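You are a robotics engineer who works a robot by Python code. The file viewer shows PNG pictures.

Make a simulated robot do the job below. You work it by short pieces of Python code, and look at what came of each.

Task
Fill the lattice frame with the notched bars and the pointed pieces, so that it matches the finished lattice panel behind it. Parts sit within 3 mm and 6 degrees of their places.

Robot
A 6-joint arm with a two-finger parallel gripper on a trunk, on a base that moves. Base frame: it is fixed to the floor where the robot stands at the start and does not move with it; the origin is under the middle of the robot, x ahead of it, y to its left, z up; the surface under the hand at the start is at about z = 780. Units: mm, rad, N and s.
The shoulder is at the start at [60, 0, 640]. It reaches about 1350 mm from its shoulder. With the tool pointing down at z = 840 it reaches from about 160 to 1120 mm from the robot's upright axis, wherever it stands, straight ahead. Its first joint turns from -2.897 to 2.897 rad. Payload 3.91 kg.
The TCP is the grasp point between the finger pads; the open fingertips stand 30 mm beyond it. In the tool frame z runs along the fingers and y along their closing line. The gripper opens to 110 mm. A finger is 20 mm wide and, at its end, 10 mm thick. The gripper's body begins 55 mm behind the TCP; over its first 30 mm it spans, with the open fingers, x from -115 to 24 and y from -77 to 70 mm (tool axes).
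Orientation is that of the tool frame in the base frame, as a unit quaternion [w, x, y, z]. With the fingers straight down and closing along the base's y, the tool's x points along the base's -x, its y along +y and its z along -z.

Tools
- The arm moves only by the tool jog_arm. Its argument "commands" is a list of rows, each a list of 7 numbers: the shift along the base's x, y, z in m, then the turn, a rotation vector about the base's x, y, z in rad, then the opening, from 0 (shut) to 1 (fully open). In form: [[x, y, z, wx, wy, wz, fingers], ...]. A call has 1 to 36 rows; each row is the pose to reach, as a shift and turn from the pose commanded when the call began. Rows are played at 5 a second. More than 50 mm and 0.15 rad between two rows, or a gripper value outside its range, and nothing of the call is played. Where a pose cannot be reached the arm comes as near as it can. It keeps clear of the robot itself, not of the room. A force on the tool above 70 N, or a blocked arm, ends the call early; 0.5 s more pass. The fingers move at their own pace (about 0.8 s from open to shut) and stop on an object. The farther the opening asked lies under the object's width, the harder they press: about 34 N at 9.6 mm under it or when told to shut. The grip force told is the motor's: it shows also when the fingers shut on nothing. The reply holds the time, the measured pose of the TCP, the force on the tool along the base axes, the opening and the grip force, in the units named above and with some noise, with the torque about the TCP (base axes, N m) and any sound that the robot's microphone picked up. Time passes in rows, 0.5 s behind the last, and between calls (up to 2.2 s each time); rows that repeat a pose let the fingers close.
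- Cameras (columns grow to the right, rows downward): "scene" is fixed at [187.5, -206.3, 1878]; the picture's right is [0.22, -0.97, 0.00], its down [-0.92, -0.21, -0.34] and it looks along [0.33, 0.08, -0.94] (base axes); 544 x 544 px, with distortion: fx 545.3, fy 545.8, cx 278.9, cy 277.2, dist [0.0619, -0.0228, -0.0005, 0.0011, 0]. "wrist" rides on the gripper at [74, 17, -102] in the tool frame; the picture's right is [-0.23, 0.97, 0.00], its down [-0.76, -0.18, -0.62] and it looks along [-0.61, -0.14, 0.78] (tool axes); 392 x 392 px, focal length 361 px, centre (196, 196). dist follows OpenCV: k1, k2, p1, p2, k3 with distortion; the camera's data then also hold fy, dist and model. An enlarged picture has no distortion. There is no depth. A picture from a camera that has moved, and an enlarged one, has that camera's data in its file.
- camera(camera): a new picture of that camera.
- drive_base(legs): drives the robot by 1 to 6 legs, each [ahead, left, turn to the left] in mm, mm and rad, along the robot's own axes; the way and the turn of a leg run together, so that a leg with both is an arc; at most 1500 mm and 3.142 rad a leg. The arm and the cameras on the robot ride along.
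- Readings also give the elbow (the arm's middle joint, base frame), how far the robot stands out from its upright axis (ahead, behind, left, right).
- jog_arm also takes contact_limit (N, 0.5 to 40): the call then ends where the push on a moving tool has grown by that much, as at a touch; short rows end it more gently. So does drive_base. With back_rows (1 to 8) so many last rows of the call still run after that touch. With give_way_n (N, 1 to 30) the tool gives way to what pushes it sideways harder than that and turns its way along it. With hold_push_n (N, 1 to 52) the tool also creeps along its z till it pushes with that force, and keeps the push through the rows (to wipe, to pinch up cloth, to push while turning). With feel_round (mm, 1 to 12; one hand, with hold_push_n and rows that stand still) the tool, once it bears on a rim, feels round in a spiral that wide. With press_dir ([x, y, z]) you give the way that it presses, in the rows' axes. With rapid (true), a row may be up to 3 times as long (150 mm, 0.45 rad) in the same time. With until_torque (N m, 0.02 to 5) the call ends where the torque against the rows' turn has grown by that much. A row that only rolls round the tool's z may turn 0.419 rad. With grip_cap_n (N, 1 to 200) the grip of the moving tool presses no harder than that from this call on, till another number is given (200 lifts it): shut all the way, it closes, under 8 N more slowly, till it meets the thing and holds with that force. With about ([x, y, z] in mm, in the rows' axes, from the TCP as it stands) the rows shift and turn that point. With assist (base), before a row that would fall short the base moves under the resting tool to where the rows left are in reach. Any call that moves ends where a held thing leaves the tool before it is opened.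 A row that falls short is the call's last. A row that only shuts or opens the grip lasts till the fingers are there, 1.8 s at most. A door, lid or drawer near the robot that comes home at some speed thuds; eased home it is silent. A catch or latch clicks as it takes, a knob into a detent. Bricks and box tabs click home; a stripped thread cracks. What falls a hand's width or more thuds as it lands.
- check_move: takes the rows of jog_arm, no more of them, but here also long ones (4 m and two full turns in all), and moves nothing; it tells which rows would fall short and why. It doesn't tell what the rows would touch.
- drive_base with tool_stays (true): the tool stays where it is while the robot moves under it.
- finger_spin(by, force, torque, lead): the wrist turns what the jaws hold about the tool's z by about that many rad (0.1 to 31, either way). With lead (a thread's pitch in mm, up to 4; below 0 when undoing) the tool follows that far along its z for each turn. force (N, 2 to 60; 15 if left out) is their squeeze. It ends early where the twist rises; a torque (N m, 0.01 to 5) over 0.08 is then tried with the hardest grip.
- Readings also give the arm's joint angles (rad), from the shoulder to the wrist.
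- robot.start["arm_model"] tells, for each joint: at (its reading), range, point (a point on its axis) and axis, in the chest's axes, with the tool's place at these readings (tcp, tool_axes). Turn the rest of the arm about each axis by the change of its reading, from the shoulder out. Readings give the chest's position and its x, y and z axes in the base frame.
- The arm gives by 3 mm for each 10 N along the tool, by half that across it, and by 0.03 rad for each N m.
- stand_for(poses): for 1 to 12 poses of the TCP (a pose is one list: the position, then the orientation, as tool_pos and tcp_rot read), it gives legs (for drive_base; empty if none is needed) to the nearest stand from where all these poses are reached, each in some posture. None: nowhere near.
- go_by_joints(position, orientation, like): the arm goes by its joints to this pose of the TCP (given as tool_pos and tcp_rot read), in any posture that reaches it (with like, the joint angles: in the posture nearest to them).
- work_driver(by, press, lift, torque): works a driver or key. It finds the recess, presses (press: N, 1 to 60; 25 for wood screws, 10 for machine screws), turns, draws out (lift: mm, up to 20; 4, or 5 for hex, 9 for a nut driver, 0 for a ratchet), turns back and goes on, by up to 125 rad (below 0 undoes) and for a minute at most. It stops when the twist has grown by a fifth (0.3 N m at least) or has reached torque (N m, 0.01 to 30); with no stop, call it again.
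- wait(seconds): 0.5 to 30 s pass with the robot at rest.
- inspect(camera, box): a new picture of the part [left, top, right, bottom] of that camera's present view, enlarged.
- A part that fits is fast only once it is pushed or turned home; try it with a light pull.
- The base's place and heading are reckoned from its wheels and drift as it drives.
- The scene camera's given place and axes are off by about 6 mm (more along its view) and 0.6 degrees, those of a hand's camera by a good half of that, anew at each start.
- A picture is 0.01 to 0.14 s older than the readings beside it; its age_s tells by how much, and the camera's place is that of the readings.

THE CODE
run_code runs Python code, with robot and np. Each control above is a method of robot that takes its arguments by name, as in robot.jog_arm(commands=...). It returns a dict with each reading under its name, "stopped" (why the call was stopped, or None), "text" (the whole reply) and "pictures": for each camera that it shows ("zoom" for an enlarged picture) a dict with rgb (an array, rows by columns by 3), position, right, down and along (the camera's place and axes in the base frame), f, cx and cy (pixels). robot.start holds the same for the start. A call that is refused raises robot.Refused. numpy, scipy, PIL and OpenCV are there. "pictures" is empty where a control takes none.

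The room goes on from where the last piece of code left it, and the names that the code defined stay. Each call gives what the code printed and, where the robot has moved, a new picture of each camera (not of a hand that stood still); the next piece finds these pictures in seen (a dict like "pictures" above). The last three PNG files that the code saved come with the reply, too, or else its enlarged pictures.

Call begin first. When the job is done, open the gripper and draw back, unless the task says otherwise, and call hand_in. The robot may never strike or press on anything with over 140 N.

Request:
begin()

```text
The code runs in /workdir/runs/start0.
time: 0.0
tool_pos: [520.9, 390.3, 1019.2]
tcp_rot: [-0.001, 0.0, 1.0, 0.0]
ft_force: [-0.1, 0.0, 0.2]
ft_torque: [-0.01, -0.01, 0.04]
gripper_width: 110.0
finger_force: 0.0
joint angles: [-0.703, 0.007, 0.0, 1.656, 0.0, 1.477, 0.703]
elbow: [97.9, 34.9, 1234.5]
robot x, y, heading: [4.0, -0.4, 0.001]
stands out: [643.0, 305.0, 460.0, 305.0]
chest position: [61.2, 0.6, 639.3]
chest axes: [[1.0, 0.0, -0.0026], [0.0, 1.0, -0.0014], [0.0026, 0.0014, 1.0]]
at 0 s; pictures: scene, wrist
```

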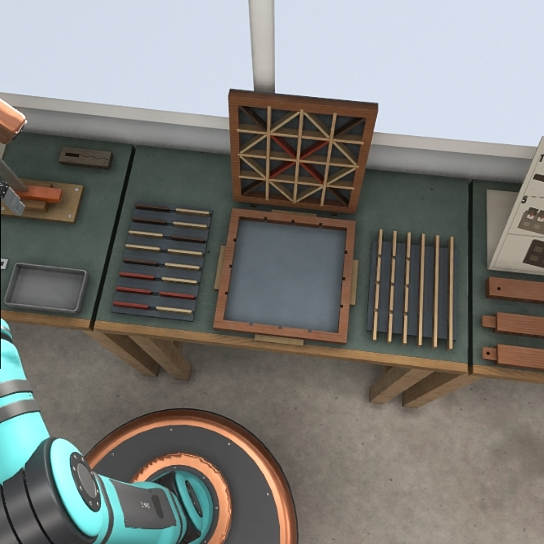

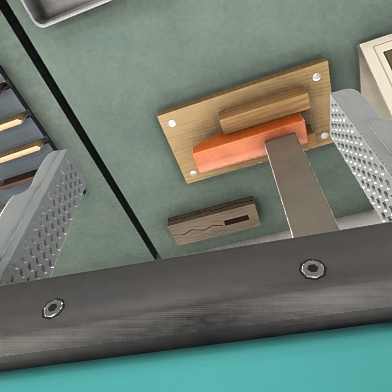

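```python
import numpy as np, cv2, json
from PIL import Image
print(robot.start.keys())
print(robot.start.get('text'))
print({k:v for k,v in robot.start['pictures']['scene'].items() if k!='rgb'})
print({k:v for k,v in robot.start['pictures']['wrist'].items() if k!='rgb'})
print(robot.start['arm_model'])
def zoom(cam,box,name):
    r=robot.inspect(camera=cam,box=box)
    p=r['pictures']['zoom']
    Image.fromarray(p['rgb']).save(name)
    return p
z1=zoom('scene',[220,80,390,250],'z1.png')
z2=zoom('scene',[100,195,240,335],'z2.png')
z3=zoom('scene',[345,220,485,360],'z3.png')
print({k:v for k,v in z1.items() if k!='rgb'}, z1['rgb'].shape)
```

```text
dict_keys(['stopped', 'text', 'time', 'tool_pos', 'tcp_rot', 'ft_force', 'ft_torque', 'gripper_width', 'finger_force', 'joint angles', 'elbow', 'robot x, y, heading', 'stands out', 'chest position', 'chest axes', 'pictures', 'arm_model'])
time: 0.0
tool_pos: [520.9, 390.3, 1019.2]
tcp_rot: [-0.001, 0.0, 1.0, 0.0]
ft_force: [-0.1, 0.0, 0.2]
ft_torque: [-0.01, -0.01, 0.04]
gripper_width: 110.0
finger_force: 0.0
joint angles: [-0.703, 0.007, 0.0, 1.656, 0.0, 1.477, 0.703]
elbow: [97.9, 34.9, 1234.5]
robot x, y, heading: [4.0, -0.4, 0.001]
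stands out: [643.0, 305.0, 460.0, 305.0]
chest position: [61.2, 0.6, 639.3]
chest axes: [[1.0, 0.0, -0.0026], [0.0, 1.0, -0.0014], [0.0026, 0.0014, 1.0]]
{'position': array([ 187.5, -206.3, 1878. ]), 'right': array([ 0.2238, -0.9746,  0.    ]), 'down': array([-0.9153, -0.2102, -0.3434]), 'along': array([ 0.3347,  0.0769, -0.9392]), 'f': 545.3, 'cx': 278.9, 'cy': 277.2, 'fy': 545.8, 'dist': array([ 0.0619, -0.0228, -0.0005,  0.0011,  0.    ]), 'model': 'radial', 'age_s': 0.039}
{'position': array([ 446.3,  405.9, 1123.8]), 'right': array([ 0.2282,  0.9736, -0.0016]), 'down': array([ 0.7623, -0.1777,  0.6223]), 'along': array([ 0.6056, -0.1432, -0.7828]), 'f': 360.9, 'cx': 196.0, 'cy': 196.0, 'age_s': 0.021}
{'at': [-0.70354, 0.00768, 0.0, 1.65597, -0.0007, 1.47637, 0.70372], 'range': [[-2.86234, 2.86234], [-1.46608, 2.05949], [0.0, 0.0], [0.03491, 2.56563], [-2.86234, 2.86234], [-2.00713, 2.00713], [-3.00197, 3.00197]], 'point': [[-1.3, -0.7, -149.3], [-1.6, -0.9, 0.7], [-1.1, -0.2, 178.5], [35.6, 31.2, 593.2], [171.7, 146.7, 623.5], [454.4, 386.4, 590.1], [454.7, 386.6, 520.1]], 'axis': [[0.0026, 0.0014, -1.0], [-0.6469, 0.7626, -0.0006], [0.0, 0.0, 0.0], [-0.6469, 0.7626, -0.0006], [0.7595, 0.6442, -0.0899], [-0.6469, 0.7625, -0.0014], [0.0043, 0.0018, -1.0]], 'slides': [False, False, False, False, False, False, False], 'tcp': [455.2, 386.8, 385.1], 'tool_axes': [[-1.0, 0.0001, -0.0043], [0.0001, 1.0, 0.0018], [0.0043, 0.0018, -1.0]]}
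{'position': array([ 187.5, -206.3, 1878. ]), 'right': array([ 0.2238, -0.9746,  0.    ]), 'down': array([-0.9153, -0.2102, -0.3434]), 'along': array([ 0.3347,  0.0769, -0.9392]), 'f': 1749.0, 'cx': 188.9, 'cy': 628.8, 'age_s': 0.039} (544, 544, 3)
at 0 s; pictures: z1.png, z2.png, z3.png
```

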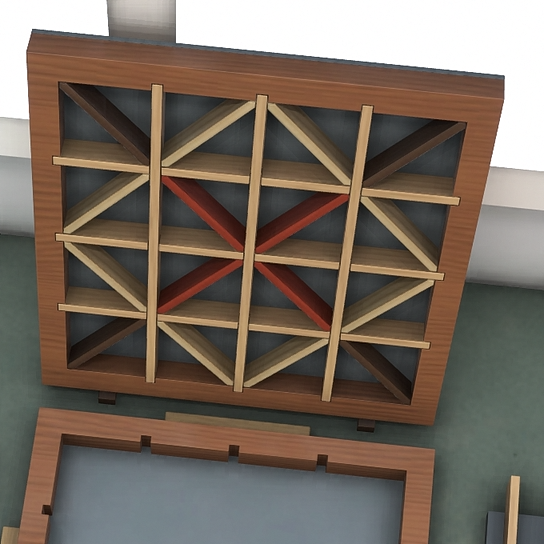

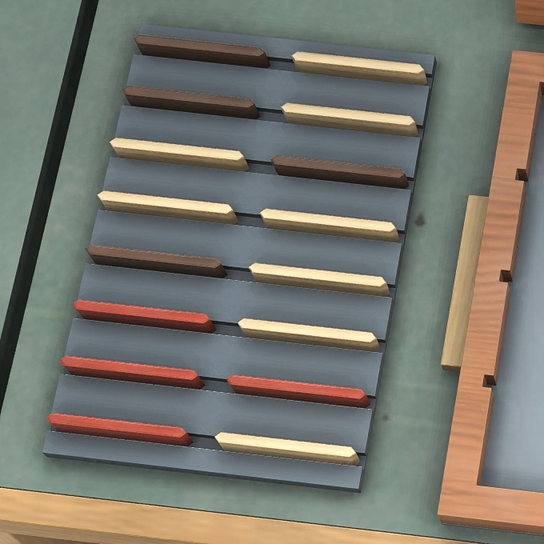

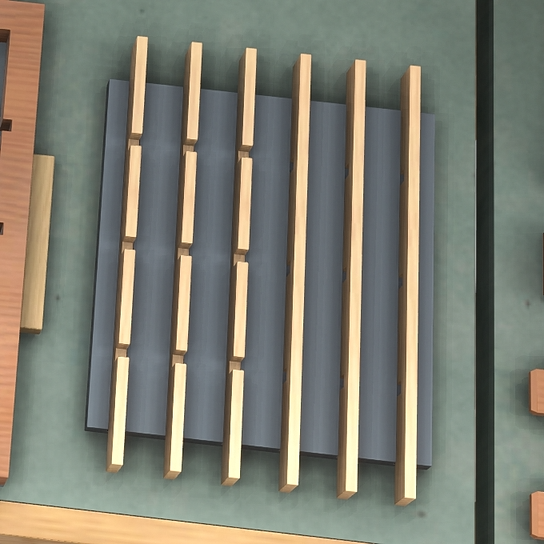

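```python
z4=zoom('scene',[205,195,365,355],'z4.png')
z5=zoom('scene',[225,85,315,175],'z5.png')
z6=zoom('scene',[290,130,380,220],'z6.png')
```

```text
at 0 s; pictures: z4.png, z5.png, z6.png
```

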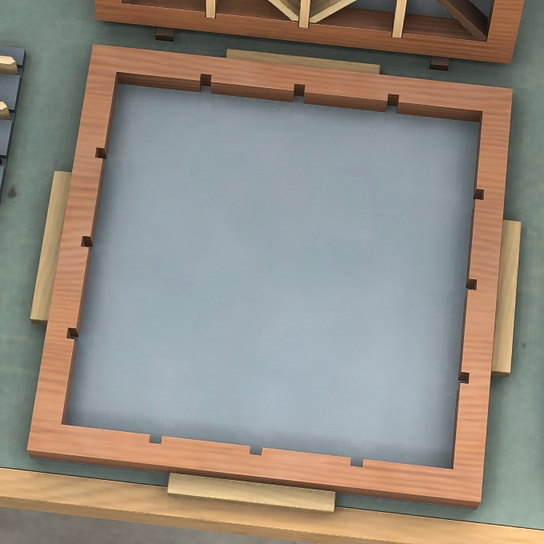

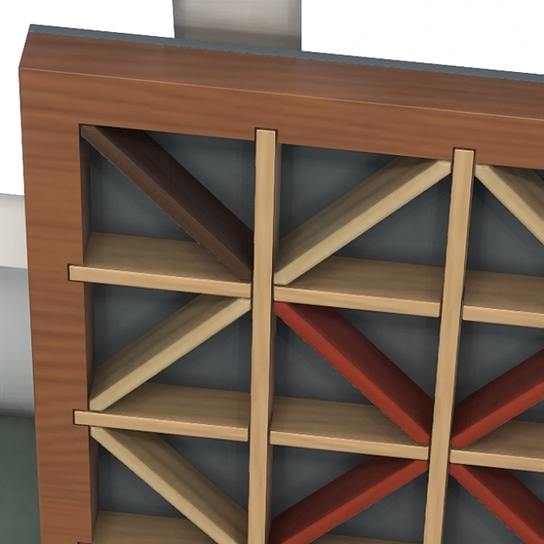

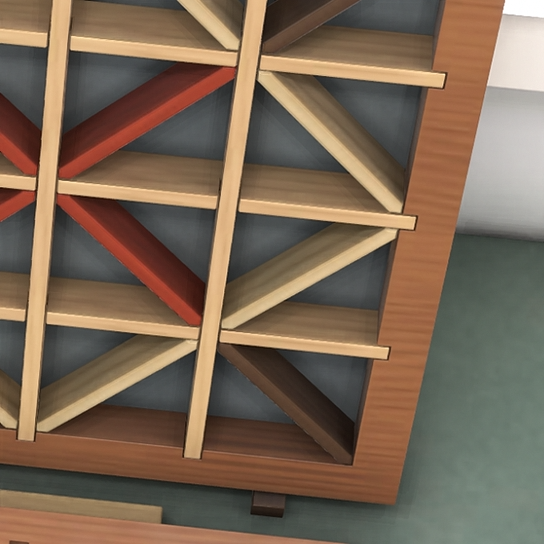

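```python
def ray(p,u,v):
    if 'dist' in p and p.get('dist') is not None:
        K=np.array([[p['f'],0,p['cx']],[0,p.get('fy',p['f']),p['cy']],[0,0,1]])
        xy=cv2.undistortPoints(np.array([[[u,v]]],float),K,np.array(p['dist']))[0,0]
    else:
        xy=np.array([(u-p['cx'])/p['f'],(v-p['cy'])/p['f']])
    d=np.array(p['along'])+xy[0]*np.array(p['right'])+xy[1]*np.array(p['down'])
    return np.array(p['position']),d
def hit(p,u,v,z):
    o,d=ray(p,u,v); return o+d*(z-o[2])/d[2]
np.set_printoptions(precision=2,suppress=True,linewidth=150)
for n,uv in dict(oTL=(93,44),oTR=(513,89),oBR=(481,501),oBL=(27,450),iTL=(117,72),iTR=(482,111),iBR=(453,468),iBL=(62,424),n1=(206,77),n2=(299,88),n3=(393,98),l1=(100,153),l2=(86,241),l3=(72,333)).items():
    print(n,hit(z4,*uv,800))
for uv in [(142,37),(115,466),(196,42),(173,473),(251,48),(231,480),(305,54),(290,486),(360,60),(348,493),(415,66),(406,500)]:
    print('bar',hit(z3,*uv,805))
for uv in [(135,40),(268,53),(292,56),(426,69),(48,418),(190,433),(215,437),(359,453)]:
    print('pc',hit(z2,*uv,800))
```

```text
oTL [706.95  18.35 800.  ]
oTR [ 736.09 -252.77  800.  ]
oBR [ 465.75 -281.99  800.  ]
oBL [435.6  -11.61 800.  ]
iTL [690.9   -1.82 800.  ]
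iTR [ 716.32 -236.2   800.  ]
iBR [ 481.77 -262.06  800.  ]
iBL [455.85 -27.86 800.  ]
n1 [700.27 -58.57 800.  ]
n2 [ 706.02 -118.63  800.  ]
n3 [ 712.58 -178.9   800.  ]
l1 [633.24  -5.45 800.  ]
l2 [573.31 -11.98 800.  ]
l3 [512.95 -18.95 800.  ]
bar [ 725.86 -308.46  805.  ]
bar [ 482.01 -334.18  805.  ]
bar [ 729.55 -338.16  805.  ]
bar [ 485.05 -363.92  805.  ]
bar [ 732.75 -368.42  805.  ]
bar [ 488.09 -393.59  805.  ]
bar [ 735.82 -398.08  805.  ]
bar [ 491.76 -423.63  805.  ]
bar [ 739.01 -428.22  805.  ]
bar [ 494.79 -453.17  805.  ]
bar [ 742.19 -458.3   805.  ]
bar [ 497.81 -482.64  805.  ]
pc [665.11 229.09 800.  ]
pc [674.11 153.11 800.  ]
pc [675.33 139.32 800.  ]
pc [684.41  63.21 800.  ]
pc [440.34 204.07 800.  ]
pc [449.27 128.   800.  ]
pc [450.12 114.43 800.  ]
pc [458.7   37.65 800.  ]
at 0 s; pictures: none, as the robot has not moved
```

```python
def pnp(p,obj,img):
    K=np.array([[p['f'],0,p['cx']],[0,p['f'],p['cy']],[0,0,1]])
    ok,rv,tv,err=cv2.solvePnPGeneric(np.array(obj,float),np.array(img,float),K,None,flags=cv2.SOLVEPNP_IPPE)
    Rc=np.array([p['right'],p['down'],p['along']]).T
    out=[]
    for r,t,e in zip(rv,tv,err):
        R=cv2.Rodrigues(r)[0]
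        out.append((Rc@R,Rc@t.ravel()+p['position'],e))
    return out
h=136;i=117
obj=[(-h,h,0),(h,h,0),(h,-h,0),(-h,-h,0),(-i,i,0),(i,i,0),(i,-i,0),(-i,-i,0)]
for R,t,e in pnp(z1,obj,[(26,51),(503,99),(436,425),(41,384),(58,82),(467,122),(411,405),(67,368)]):
    print(R,t,e); print([R@np.array(o)+t for o in obj[:4]])
for R,t,e in pnp(z4,obj,[(93,44),(513,89),(481,501),(27,450),(117,72),(482,111),(453,468),(62,424)]):
    print(R,t,e)
zz=zoom('scene',[0,80,160,240],'z1.png')
```

```text
[[ 0.11  0.26 -0.96]
 [-0.99  0.03 -0.1 ]
 [-0.    0.96  0.26]] [ 774.79 -109.94  931.22] [1.11]
[array([ 795.87,   29.05, 1062.47]), array([ 825.17, -241.35, 1062.3 ]), array([ 753.71, -248.93,  799.97]), array([724.41,  21.48, 800.13])]
[[ 0.14  0.97  0.18]
 [-0.99  0.14 -0.02]
 [-0.05 -0.18  0.98]] [ 774.96 -111.04  957.95] [22.39]
[array([888.58,  43.12, 940.16]), array([ 926.02, -225.96,  926.89]), array([ 661.35, -265.2 ,  975.74]), array([623.91,   3.88, 989.01])]
[[ 0.11  0.99 -0.  ]
 [-0.99  0.11 -0.  ]
 [-0.    0.    1.  ]] [ 584.56 -132.29  804.18] [0.72]
[[ 0.13  0.75 -0.65]
 [-0.99  0.06 -0.12]
 [-0.05  0.65  0.75]] [ 574.31 -134.2   805.87] [11.46]
at 0 s; pictures: z1.png
```

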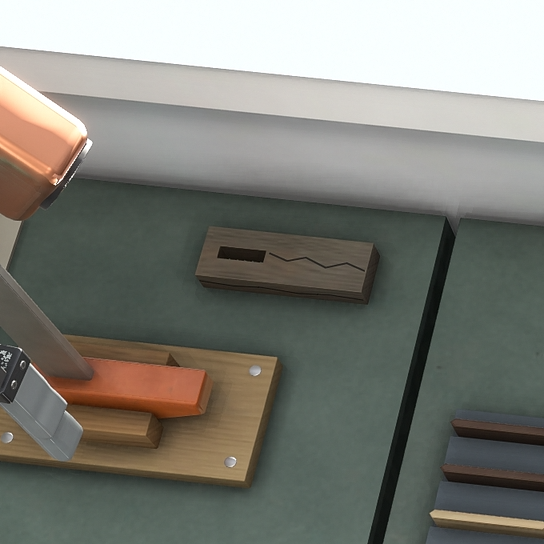

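```python
from scipy.spatial.transform import Rotation as Rot
def q2R(q): return Rot.from_quat([q[1],q[2],q[3],q[0]]).as_matrix()
def R2q(R):
    q=Rot.from_matrix(R).as_quat(); return [q[3],q[0],q[1],q[2]]
R0=np.diag([-1.,1,-1])
def Rz(a): return Rot.from_rotvec([0,0,a]).as_matrix()
def Rdown(deg): return Rz(np.radians(deg))@R0
S=dict(r=robot.start,g=1.0)
def upd(r):
    S['r']=r; return r
def pos(): return np.array(S['r']['tool_pos'],float)
def rot(): return q2R(S['r']['tcp_rot'])
def yaw(R=None):
    R=rot() if R is None else R
    M=R@R0.T; return np.degrees(np.arctan2(M[1,0]-M[0,1],M[0,0]+M[1,1]))
def tilt(R=None):
    R=rot() if R is None else R
    return np.degrees(R[:2,2])
def st(tag=''):
    r=S['r']; print(tag,'t',r['time'],'p',pos(),'yaw %.2f'%yaw(),'tilt',tilt(),'F',r['ft_force'],'T',r['ft_torque'],'w',r['gripper_width'],'gf',r['finger_force'],'stop',r['stopped'])
def rel(d=(0,0,0),w=(0,0,0),g=None,step=40,astep=0.12,hold=0,n=None,**kw):
    d=np.array(d,float);w=np.array(w,float)
    if g is not None: S['g']=g
    if n is None: n=max(1,int(np.ceil(np.linalg.norm(d)/step)),int(np.ceil(np.linalg.norm(w)/astep)))
    rows=[[*(d*k/n/1000),*(w*k/n),S['g']] for k in range(1,n+1)]
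    rows+= [rows[-1]]*hold
    rows=[[float(x) for x in r] for r in rows]
    return upd(robot.jog_arm(commands=rows,**kw))
def goto(p,R=None,g=None,**kw):
    w=np.zeros(3) if R is None else Rot.from_matrix(R@rot().T).as_rotvec()
    return rel(np.array(p,float)-pos(),w,g,**kw)
r=goto([470,-100,1019],hold=1); st(); print(r['text'])
zz=zoom('scene',[140,130,400,390],'z1.png')
```

```text
t 3.9 p [ 471.2 -101.5 1017.8] yaw 0.00 tilt [-0.11  0.  ] F [-0.1, -0.6, 0.0] T [0.02, 0.02, 0.01] w 110.0 gf 0.0 stop None
time: 3.9
tool_pos: [471.2, -101.5, 1017.8]
tcp_rot: [-0.001, 0.0, 1.0, 0.0]
ft_force: [-0.1, -0.6, 0.0]
ft_torque: [0.02, 0.02, 0.01]
gripper_width: 110.0
finger_force: 0.0
joint angles: [0.243, -0.295, 0.0, 1.943, -0.002, 1.494, -0.243]
elbow: [-65.6, 32.5, 1220.9]
joints allow a turn about the tool's z of: [3.142, -2.618]
robot x, y, heading: [4.0, -0.4, 0.001]
stands out: [592.0, 305.0, 305.0, 305.0]
chest position: [60.9, 0.1, 640.1]
chest axes: [[1.0, -0.0001, -0.0016], [0.0001, 1.0, 0.0001], [0.0016, -0.0001, 1.0]]
at 4 s; pictures: scene, wrist, z1.png
```

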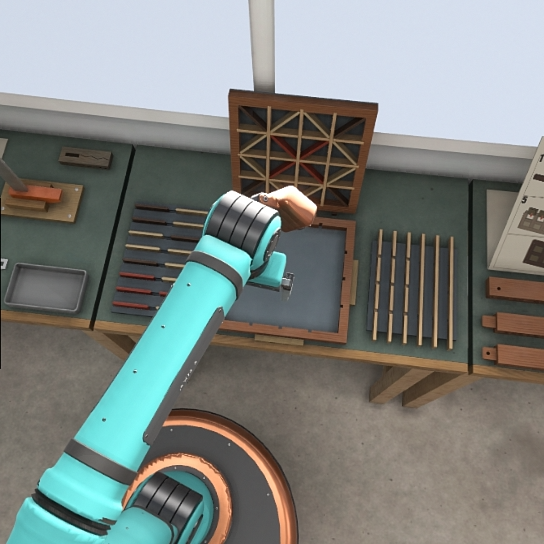

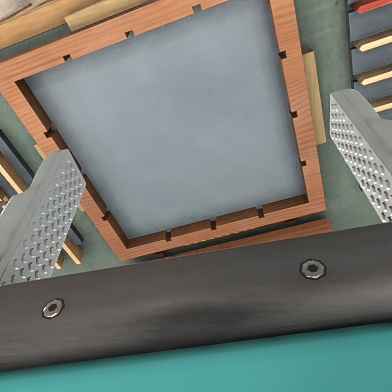

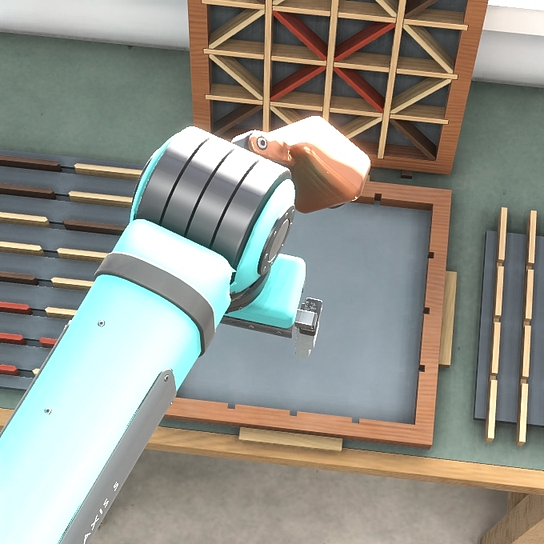

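```python
SH=[]
def shot(box=(0,0,392,392),name=None,keep=True):
    r=robot.inspect(camera='wrist',box=list(box))
    p=r['pictures']['zoom']; p=dict(p)
    p['tp']=pos(); p['tR']=rot(); p['r']={k:v for k,v in r.items() if k not in('pictures',)}
    if name: Image.fromarray(p['rgb']).save(name)
    if keep: SH.append(p)
    return p
p=shot(name='w1.png'); print({k:v for k,v in p.items() if k!='rgb'},p['rgb'].shape)
for i in range(4):
    r=upd(robot.wait(seconds=0.5)); print(r['tool_pos'],r['tcp_rot'],r['ft_force'],r['ft_torque'])
goto([520,-160,1019],Rdown(-90),hold=1); st()
zz=zoom('scene',[190,130,400,340],'z1.png')
goto([540,-160,1019],Rdown(-170),hold=1); st()
zz=zoom('scene',[190,130,400,340],'z2.png')
```

```text
{'position': array([ 396.3,  -84.4, 1120.6]), 'right': array([ 0.23,  0.97, -0.  ]), 'down': array([ 0.76, -0.18,  0.62]), 'along': array([ 0.61, -0.14, -0.78]), 'f': 360.9, 'cx': 196.0, 'cy': 196.0, 'age_s': 0.034, 'tp': array([ 471.2, -101.5, 1017.8]), 'tR': array([[-1.,  0., -0.],
       [ 0.,  1.,  0.],
       [ 0.,  0., -1.]]), 'r': {'stopped': None, 'text': '1.00 times; it has an f, cx and cy of its own', '1.00 times; it has an f, cx and cy of its own': ''}} (392, 392, 3)
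[471.2, -101.4, 1017.9] [-0.001, 0.0, 1.0, 0.001] [0.3, 0.3, 0.5] [0.03, 0.01, -0.03]
[471.2, -101.4, 1017.9] [-0.001, 0.0, 1.0, 0.001] [0.5, -0.1, 0.2] [0.0, 0.0, 0.04]
[471.2, -101.4, 1017.9] [-0.001, 0.0, 1.0, 0.001] [0.0, -0.1, -0.6] [0.01, 0.01, 0.03]
[471.2, -101.4, 1017.9] [-0.001, 0.0, 1.0, 0.001] [-0.9, -0.1, -0.1] [0.03, 0.01, -0.02]
 t 9.3 p [ 518.6 -159.9 1021.6] yaw -90.16 tilt [-0.24  0.08] F [-0.5, -1.2, -0.2] T [0.01, 0.04, -0.01] w 110.0 gf 0.0 stop None
 t 12.1 p [ 538.9 -161.4 1019.6] yaw -169.90 tilt [-0.32 -0.26] F [-0.4, -0.2, -0.2] T [-0.01, 0.02, -0.02] w 110.0 gf 0.1 stop None
at 12 s; pictures: scene, wrist, w1.png, z1.png, z2.png
```

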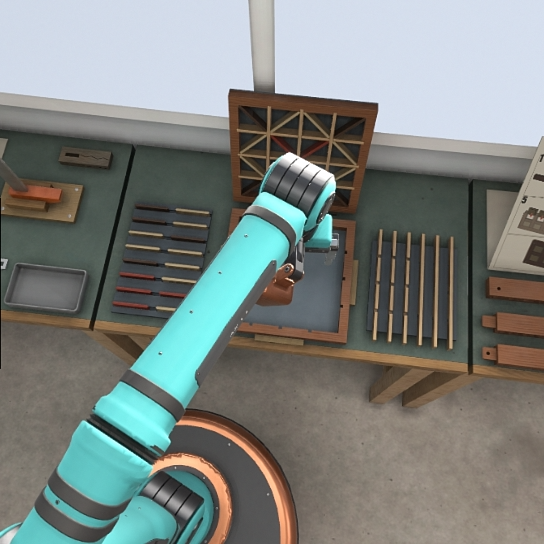

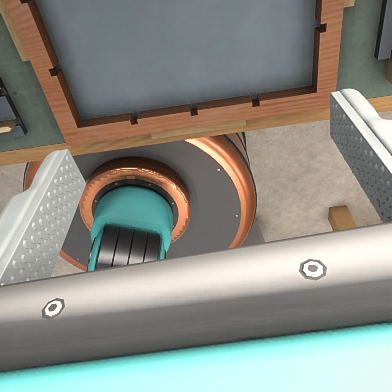

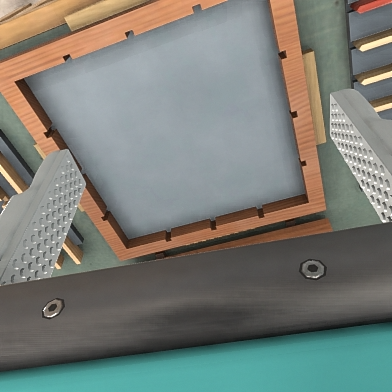

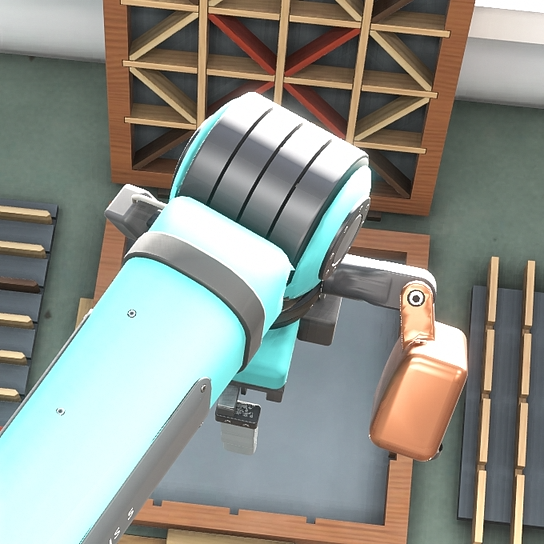

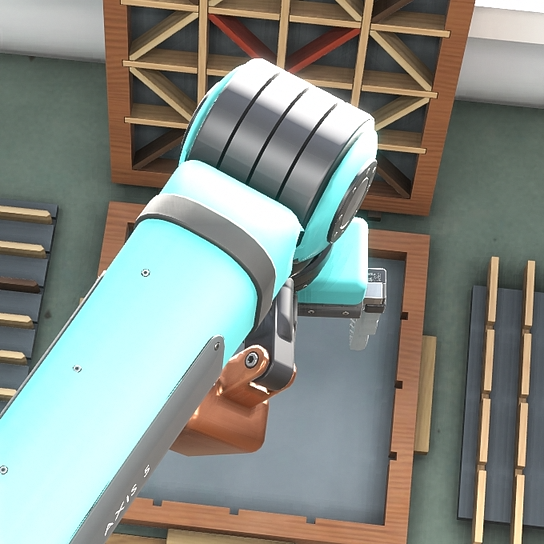

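```python
import time,pickle
np.set_printoptions(precision=3,suppress=True,linewidth=170)
def hires(k=4,box=(0,0,392,294),name=None,keep=True,maxw=1100):
    ts=392//k
    l,t,r_,b=box
    nx=int(np.ceil((r_-l)/ts)); ny=int(np.ceil((b-t)/ts))
    l=min(l,392-nx*ts); t=min(t,392-ny*ts)
    img=np.zeros((ny*392,nx*392,3),np.uint8); ps=[]
    for j in range(ny):
        for i in range(nx):
            p=robot.inspect(camera='wrist',box=[l+i*ts,t+j*ts,l+(i+1)*ts,t+(j+1)*ts])['pictures']['zoom']
            img[j*392:(j+1)*392,i*392:(i+1)*392]=p['rgb']; ps.append(p)
    P=dict(rgb=img,f=ps[0]['f'],cx=ps[0]['cx'],cy=ps[0]['cy'])
    for kk in ('position','right','down','along'): P[kk]=np.mean([p[kk] for p in ps],0)
    P['spread']=np.ptp([p['position'] for p in ps],axis=0)
    P['tp']=pos();P['tR']=rot();P['q']=S['r']['joint angles'];P['w']=S['r']['gripper_width']
    if name: save(img,name,maxw)
    if keep: SH.append(P)
    return P
def save(img,name,maxw=1100):
    if img.shape[1]>maxw:
        s=maxw/img.shape[1]; img=cv2.resize(img,None,fx=s,fy=s,interpolation=cv2.INTER_AREA)
    Image.fromarray(img).save(name)
SH=[]
goto([660,-125,1019],Rdown(-170),hold=2); st()
t0=time.time(); P=hires(4,name='h1.png'); print(time.time()-t0, {k:v for k,v in P.items() if k!='rgb'})
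```

```text
t 13.7 p [ 658.3 -122.9 1019.7] yaw -169.67 tilt [ 0.01  -0.114] F [-0.3, 0.6, -0.6] T [-0.01, -0.01, 0.03] w 110.0 gf 0.0 stop None
3.534909963607788 {'f': 1443.7, 'cx': 784.0, 'cy': 784.0, 'position': array([ 733.9, -126.7, 1121. ]), 'right': array([-0.051, -0.999,  0.   ]), 'down': array([-0.78 ,  0.04 ,  0.624]), 'along': array([-0.623,  0.032, -0.781]), 'spread': array([0., 0., 0.]), 'tp': array([ 658.3, -122.9, 1019.7]), 'tR': array([[ 0.984,  0.179,  0.   ],
       [ 0.179, -0.984, -0.002],
       [-0.   ,  0.002, -1.   ]]), 'q': [0.201, 0.019, 0.0, 1.644, -0.002, 1.475, 2.761], 'w': 110.0}
at 14 s; pictures: scene, wrist, h1.png
```

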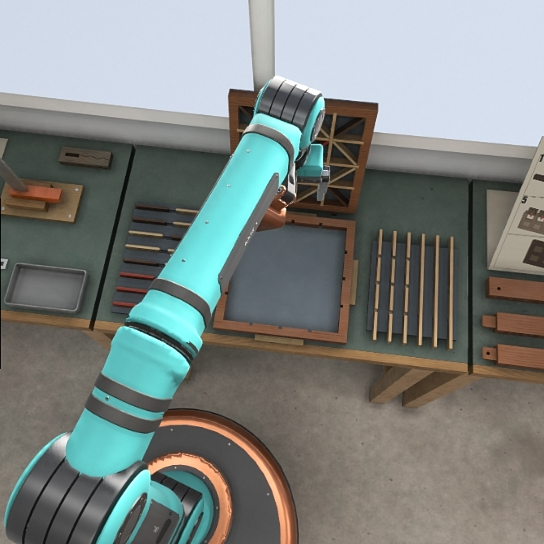

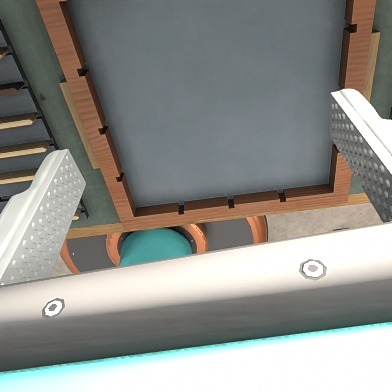

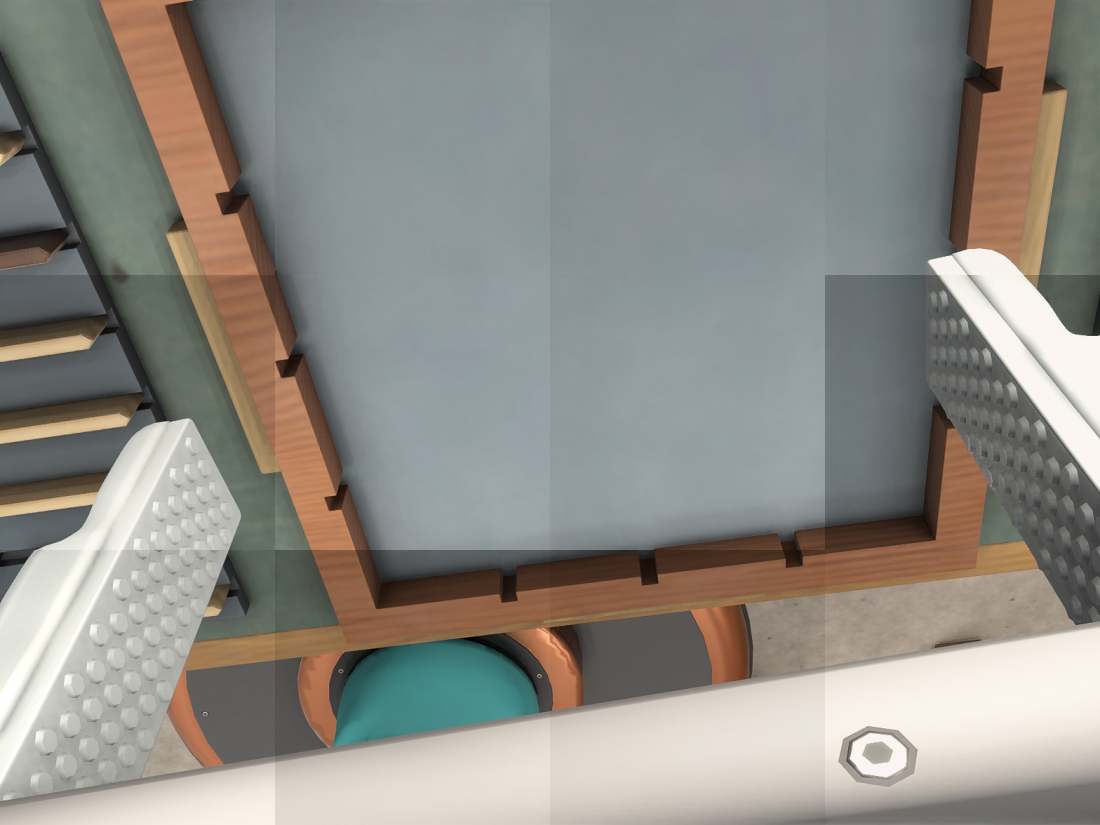

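```python
C=np.array([585.,-132.,803.]); TH=6.3
def view(target,yw,z,back):
    R=Rdown(yw); p=np.array([target[0],target[1],z])+R[:,0]*back+R[:,1]*(-10)
    return p,R
def goto_yaw(p,yw,**kw):
    # turn through the allowed range (never across the wrist's stop)
    y0=yaw()
    if y0>165: y0-=360
    while abs(yw-y0)>150:
        ym=(yw+y0)/2; goto((pos()+np.array(p))/2,Rdown(ym)); y0=ym
    return goto(p,Rdown(yw),**kw)
for yw in (-128.7,-83.7,-38.7,6.3,51.3,96.3,141.3):
    p,R=view(C,yw,1019,100); goto_yaw(p,yw,hold=3); st(); hires(4)
save(np.vstack([np.hstack([cv2.resize(SH[i+4*j]['rgb'],None,fx=.25,fy=.25,interpolation=cv2.INTER_AREA) for i in range(4)]) for j in range(2)]),'m.png',1600)
```

```text
t 15.5 p [ 641.6  -49.5 1019.2] yaw -128.92 tilt [-0.103 -0.049] F [0.2, 0.4, -0.1] T [-0.02, -0.01, -0.05] w 110.0 gf 0.0 stop None
 t 17.6 p [ 563.4  -32.9 1018.4] yaw -83.84 tilt [-0.247  0.068] F [0.6, -0.4, -0.9] T [-0.01, 0.02, -0.03] w 110.0 gf 0.0 stop None
 t 19.7 p [ 501.3  -78.5 1020.1] yaw -38.43 tilt [ 0.108 -0.038] F [0.5, 0.0, -0.1] T [0.0, -0.01, -0.01] w 110.0 gf 0.1 stop None
 t 21.8 p [ 486.5 -153.9 1018.4] yaw 6.07 tilt [-0.229 -0.012] F [0.6, 0.1, -0.6] T [0.0, -0.01, 0.0] w 110.0 gf 0.1 stop None
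 t 23.9 p [ 530.6 -215.2 1017.9] yaw 51.44 tilt [-0.405  0.313] F [-0.8, 0.9, 0.2] T [0.0, 0.01, 0.01] w 110.0 gf 0.0 stop None
 t 26.0 p [ 605.9 -229.5 1019.4] yaw 96.08 tilt [ 0.341 -0.306] F [0.4, -0.3, -0.3] T [0.0, 0.01, -0.03] w 110.0 gf 0.1 stop None
 t 28.1 p [ 669.7 -186.8 1019.2] yaw 141.46 tilt [-0.287  0.222] F [-0.3, 0.0, 0.4] T [0.01, -0.04, 0.01] w 110.0 gf 0.0 stop None
at 28 s; pictures: scene, wrist, m.png
```

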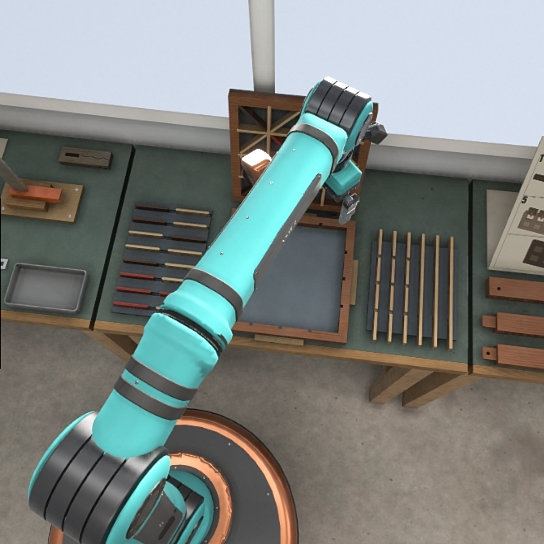

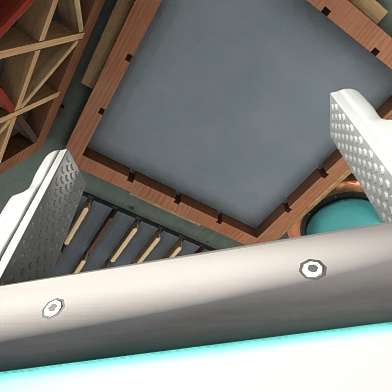

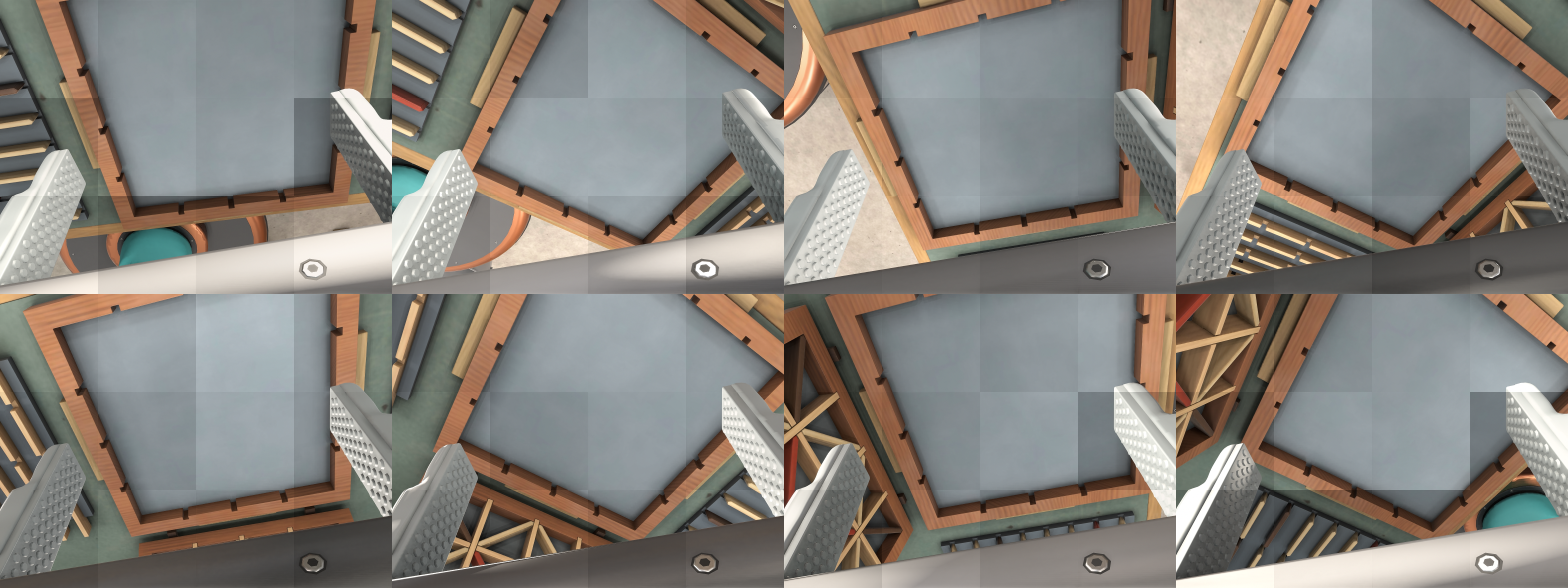

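```python
from scipy.optimize import least_squares
from scipy.ndimage import map_coordinates, gaussian_filter, gaussian_filter1d
def camT(P):
    R=np.array([P['right'],P['down'],P['along']]).T
    U,_,V=np.linalg.svd(R); return U@V,np.array(P['position'],float)
def proj(P,X,cam):
    R,t=cam; Y=(np.asarray(X,float)-t)@R
    return np.stack([P['cx']+P['f']*Y[...,0]/Y[...,2],P['cy']+P['f']*Y[...,1]/Y[...,2]],-1)
def pert(cam,d):
    R,t=cam; return R@Rot.from_rotvec(np.array(d[3:6])/200.).as_matrix(), t+R@np.array(d[:3])
def tonative(P,uv):
    k=P['f']/360.93; return (uv-np.array([P['cx'],P['cy']]))/k+196
from matplotlib.path import Path as _P
```

```text
Traceback (most recent call last):
  File "code9", line 14, in <module>
    from matplotlib.path import Path as _P
ModuleNotFoundError: No module named 'matplotlib'
at 28 s; pictures: none, as the robot has not moved
```

```python
for P in SH:
    R,t=camT(P); print((P['tR'].T@(t-P['tp'])), (P['tR'].T@R).ravel())
save(SH[4]['rgb'][600:1000,400:1400],'c.png')
```

```text
[  73.676   17.492 -101.279] [-0.23  -0.761 -0.607  0.973 -0.178 -0.145  0.002 -0.624  0.781]
[ 74.287  17.801 -99.95 ] [-0.227 -0.761 -0.607  0.974 -0.176 -0.144  0.003 -0.624  0.781]
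[  71.299   18.016 -102.359] [-0.225 -0.762 -0.607  0.974 -0.176 -0.141  0.001 -0.623  0.782]
[  74.266   17.328 -101.029] [-0.229 -0.762 -0.606  0.973 -0.18  -0.142 -0.001 -0.622  0.783]
[  74.059   17.613 -101.801] [-0.226 -0.762 -0.607  0.974 -0.178 -0.139 -0.002 -0.623  0.782]
[  73.996   17.537 -104.238] [-0.228 -0.762 -0.606  0.974 -0.177 -0.145  0.003 -0.623  0.782]
[  74.261   18.046 -103.558] [-0.227 -0.761 -0.607  0.974 -0.177 -0.143  0.002 -0.624  0.781]
[  72.957   18.096 -101.462] [-0.228 -0.762 -0.606  0.974 -0.179 -0.141 -0.001 -0.623  0.783]
at 28 s; pictures: c.png
```

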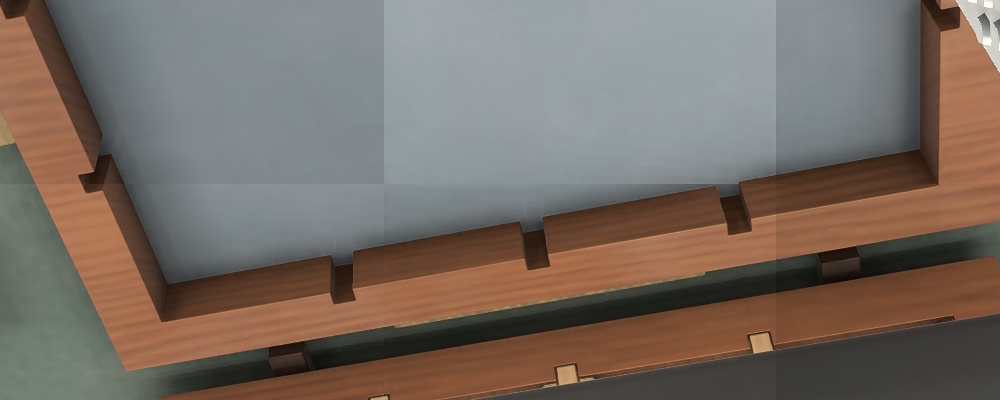

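```python
st(); upd(robot.wait(seconds=0.5)); st(); p=robot.camera(camera='wrist'); print(p['text']); p=p['pictures']['wrist']; print(p['position'],SH[-1]['position'])
MASK110=np.zeros((392,392),np.uint8)
cv2.fillPoly(MASK110,[np.array([(0,196),(28,180),(36,160),(50,146),(70,145),(89,183),(48,276),(392,218),(392,392),(0,392)]),np.array([(327,90),(350,85),(365,94),(382,114),(392,114),(392,230),(378,226),(327,140)])],1)
MASK110=cv2.dilate(MASK110,np.ones((3,3),np.uint8))
def prep(P):
    if 'L' not in P:
        P['L']=gaussian_filter(np.log(P['rgb'].astype(np.float32)+12),(0.7,0.7,0))
    return P['L']
def measure(P,segs,cam,rng=10,mask=None,sp=12,trim=4,thr=0.025,pol=None):
    L=prep(P); H,W=L.shape[:2]; uv=proj(P,segs,cam); out=[]
    s=np.arange(-rng-2,rng+2.01,0.5)
    dep=((segs-cam[1])@cam[0])[...,2]
    for k,(a,b) in enumerate(uv):
        ln=np.linalg.norm(b-a)
        if ln<2*trim+2 or dep[k].min()<20: continue
        t=(b-a)/ln; n=np.array([-t[1],t[0]])
        m=max(1,int((ln-2*trim)//sp)); hw=min(sp,ln-2*trim)/2
        cs=a+np.outer(trim+(np.arange(m)+.5)*(ln-2*trim)/m,t)
        for c in cs:
            pts=c+s[:,None,None]*n+np.linspace(-hw,hw,7)[None,:,None]*t
            lo=pts.reshape(-1,2).min(0); hi=pts.reshape(-1,2).max(0)
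            if lo.min()<1 or hi[0]>W-1 or hi[1]>H-1: continue
            if ((lo-2)//392!=(hi+2)//392).any(): continue
            if mask is not None:
                q=tonative(P,pts[[0,0,-1,-1],[0,-1,0,-1]]).astype(int).clip(0,391)
                if mask[q[:,1],q[:,0]].any(): continue
            pr=np.stack([map_coordinates(L[...,ch],[pts[...,1]-.5,pts[...,0]-.5],order=1).mean(1) for ch in range(3)],1)
            pr=np.exp(pr); gr=np.gradient(pr,0.5,axis=0)/pr.mean()
            g=np.linalg.norm(gr,axis=1)
            if pol is not None and pol[k]!=0: g=g*(np.sign(gr.sum(1))==pol[k])
            gw=g*np.exp(-0.5*(s/(rng*0.9))**2)
            i=np.argmax(gw[3:-3])+3
            while 3<i<len(g)-4 and max(g[i-1],g[i+1])>g[i]: i+= 1 if g[i+1]>g[i-1] else -1
            if g[i]<thr or i<=3 or i>=len(g)-4: continue
            den=g[i-1]-2*g[i]+g[i+1]; off=0.5*(g[i-1]-g[i+1])/den if den<0 else 0
            out.append((k,*(c+(s[i]+off*.5)*n),g[i]))
    return np.array(out).reshape(-1,4)
def resid(P,segs,cam,M):
    uv=proj(P,segs,cam)[M[:,0].astype(int)]; t=uv[:,1]-uv[:,0]; t/=np.linalg.norm(t,axis=1)[:,None]
    d=M[:,1:3]-uv[:,0]; return -d[:,0]*t[:,1]+d[:,1]*t[:,0]
def draw(P,segs,cam,M=None,name='d.png',crop=None,maxw=1400,sc=1):
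    im=P['rgb'].copy()
    if sc!=1: im=cv2.resize(im,None,fx=sc,fy=sc,interpolation=cv2.INTER_CUBIC)
    dep=((segs-cam[1])@cam[0])[...,2]
    for (a,b),dd in zip(proj(P,segs,cam),dep):
        if dd.min()<20: continue
        cv2.line(im,tuple(int(x) for x in((a*sc-.5)*16)),tuple(int(x) for x in((b*sc-.5)*16)),(0,255,0),1,cv2.LINE_AA,4)
    if M is not None:
        for m in M: cv2.circle(im,(int(m[1]*sc),int(m[2]*sc)),1,(255,0,255),-1)
    if crop is not None: im=im[int(crop[1]*sc):int(crop[3]*sc),int(crop[0]*sc):int(crop[2]*sc)]
    if name: save(im,name,maxw)
    return im
def frame_segs(a=117,b=136,w=6.6,d=6.3,pitch=60,outer=True):
    s=[]; e=[-a,-pitch-w/2,-pitch+w/2,-w/2,w/2,pitch-w/2,pitch+w/2,a]
    for i in range(4): s.append([(a,e[2*i],0),(a,e[2*i+1],0)])
    for c in(-pitch,0,pitch):
        s+= [[(a,c-w/2,0),(a+d,c-w/2,0)],[(a+d,c-w/2,0),(a+d,c+w/2,0)],[(a+d,c+w/2,0),(a,c+w/2,0)]]
    if outer: s.append([(b,-b,0),(b,b,0)])
    s=np.array(s,float)
    return np.concatenate([s@Rz(k*np.pi/2).T for k in range(4)])
def toW(X,c=None,th=None):
    c=C if c is None else c; th=TH if th is None else th
    return np.asarray(X,float)@Rz(np.radians(th)).T+c
def toL(X): return (np.asarray(X,float)-C)@Rz(np.radians(TH))
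draw(SH[2],toW(frame_segs()),camT(SH[2]),name='d1.png',maxw=1000);draw(SH[6],toW(frame_segs()),camT(SH[6]),name='d2.png',maxw=1000);
```

```text
t 28.1 p [ 669.7 -186.8 1019.2] yaw 141.46 tilt [-0.287  0.222] F [-0.3, 0.0, 0.4] T [0.01, -0.04, 0.01] w 110.0 gf 0.0 stop None
 t 28.6 p [ 669.6 -186.8 1019.3] yaw 141.36 tilt [-0.286  0.222] F [0.3, 0.1, -0.2] T [-0.01, 0.01, -0.01] w 110.0 gf 0.1 stop None
taken
[ 715.8 -246.8 1120.3] [ 716.  -246.8 1120.2]
at 29 s; pictures: scene, wrist, d1.png, d2.png
```

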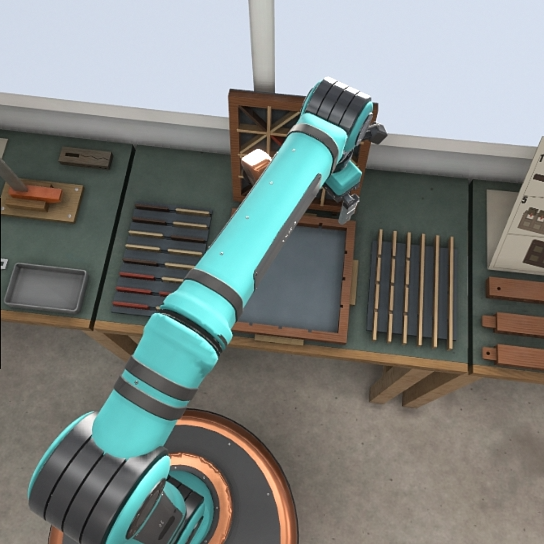

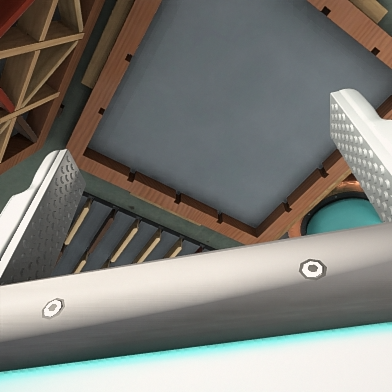

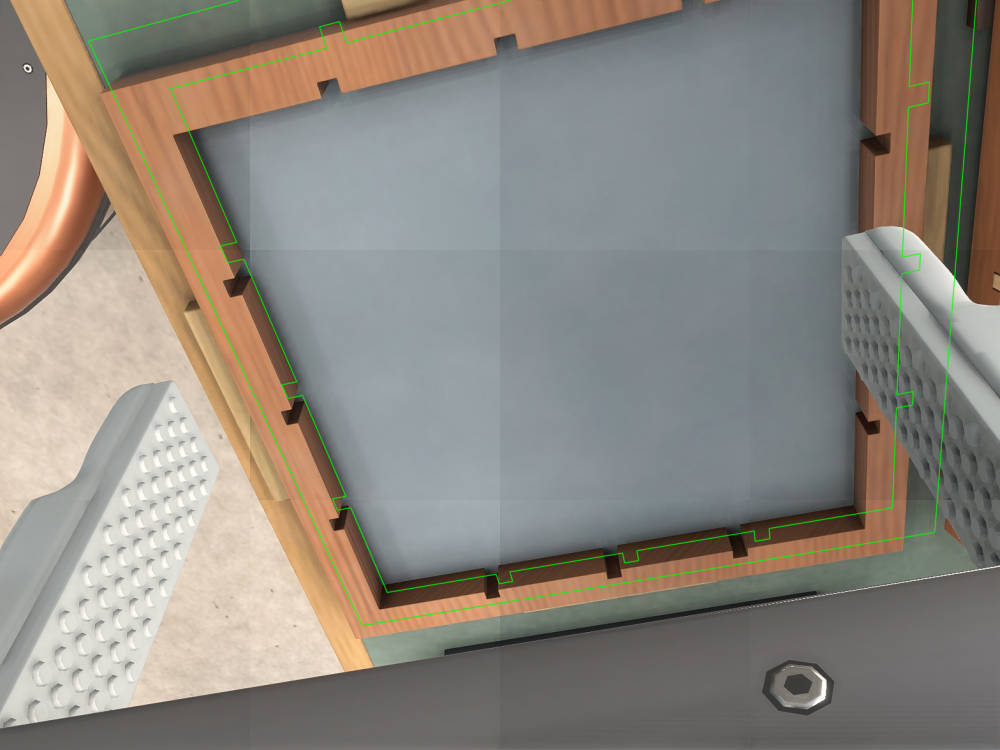

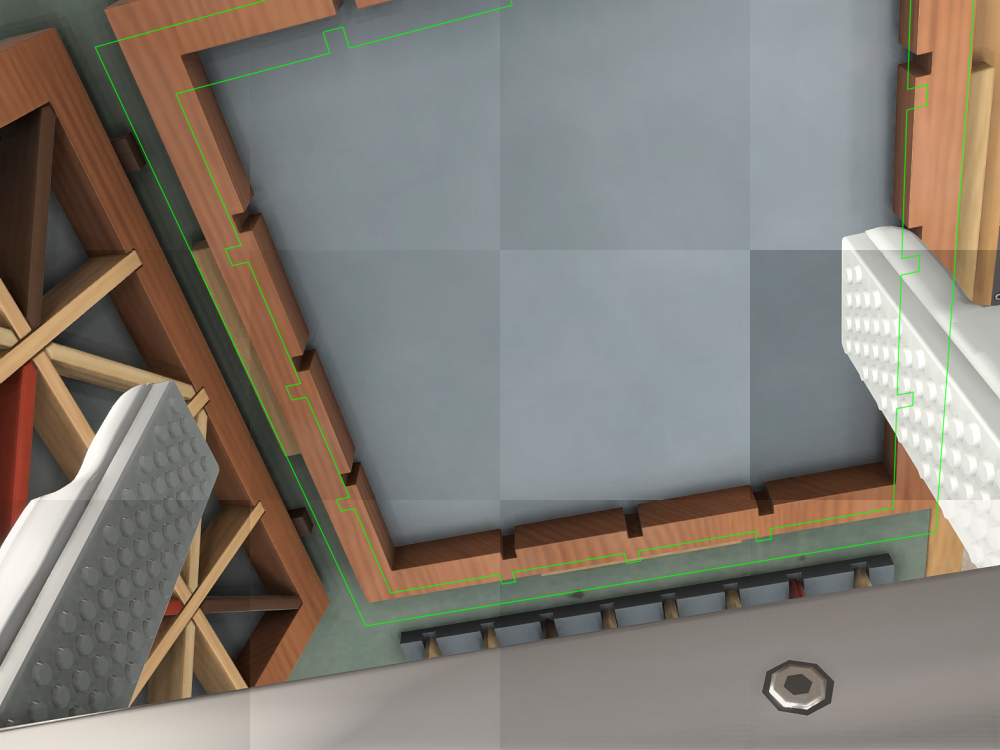

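```python
pts=[(2,(-117,117),(174,135)),(2,(-117,-117),(380,608)),(2,(117,-117),(864,529)),(6,(117,-117),(182,54)),(6,(117,117),(391,570)),(6,(136,136),(367,602)),(2,(-136,136),(103,94)),(2,(136,-136),(903,550))]
def f(x):
    return np.concatenate([proj(SH[i],toW([*X,0],x[:3],x[3]),camT(SH[i]))-np.array(uv)*1.568 for i,X,uv in pts])
s=least_squares(f,[*C,TH]); print(s.x,s.fun)
C=s.x[:3].copy(); TH=s.x[3]
def fitcam(P,segs,cam,rngs=(14,8,4,3),mask=MASK110,prior=0.02,**kw):
    c0=cam
    for rg in rngs:
        M=measure(P,segs,cam,rg,mask,**kw)
        s=least_squares(lambda d:np.r_[resid(P,segs,pert(cam,d),M),prior*d],np.zeros(6),loss='cauchy',f_scale=max(0.4,rg/6))
        cam=pert(cam,s.x)
    r=resid(P,segs,cam,M)
    return cam,M,r
for P in SH:
    cam,M,r=fitcam(P,toW(frame_segs()),camT(P),rngs=(20,14,8,5,4))
    P['cam']=cam;P['M']=M
    print(len(M),np.median(abs(r)),cam[1]-camT(P)[1],np.degrees(Rot.from_matrix(camT(P)[0].T@cam[0]).as_rotvec()))
draw(SH[2],toW(frame_segs()),SH[2]['cam'],SH[2]['M'],name='d1.png');
```

```text
[ 579.53  -146.159  799.522    6.244] [ -2.48   -5.418   3.795   1.401  13.991  -0.967  -2.151 -18.627   8.872  -7.244   6.572  -3.658 -14.542 -11.03   17.807   2.909]
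283 0.29114068435112017 [-52.245 -34.963   9.06 ] [ 6.457 -5.234 -0.624]
273 0.8182522977334443 [0.719 0.998 5.637] [ 0.239  0.422 -0.182]
376 0.5892504291058813 [1.355 0.617 5.717] [ 0.385  0.045 -0.2  ]
294 0.7463026887122373 [-5.886 -3.467  5.538] [0.315 0.968 0.141]
338 0.5863201637239759 [ 0.174 -1.338  7.121] [ 0.625  0.055 -0.086]
267 0.32487856227423606 [-0.518 -6.809  1.729] [0.039 0.723 0.073]
313 0.6331511175028623 [ 1.992 -1.357  5.682] [ 0.757  0.674 -0.104]
237 0.6540657264326271 [  0.726 -21.571  -9.14 ] [-2.24  -1.583 -1.068]
at 29 s; pictures: d1.png
```

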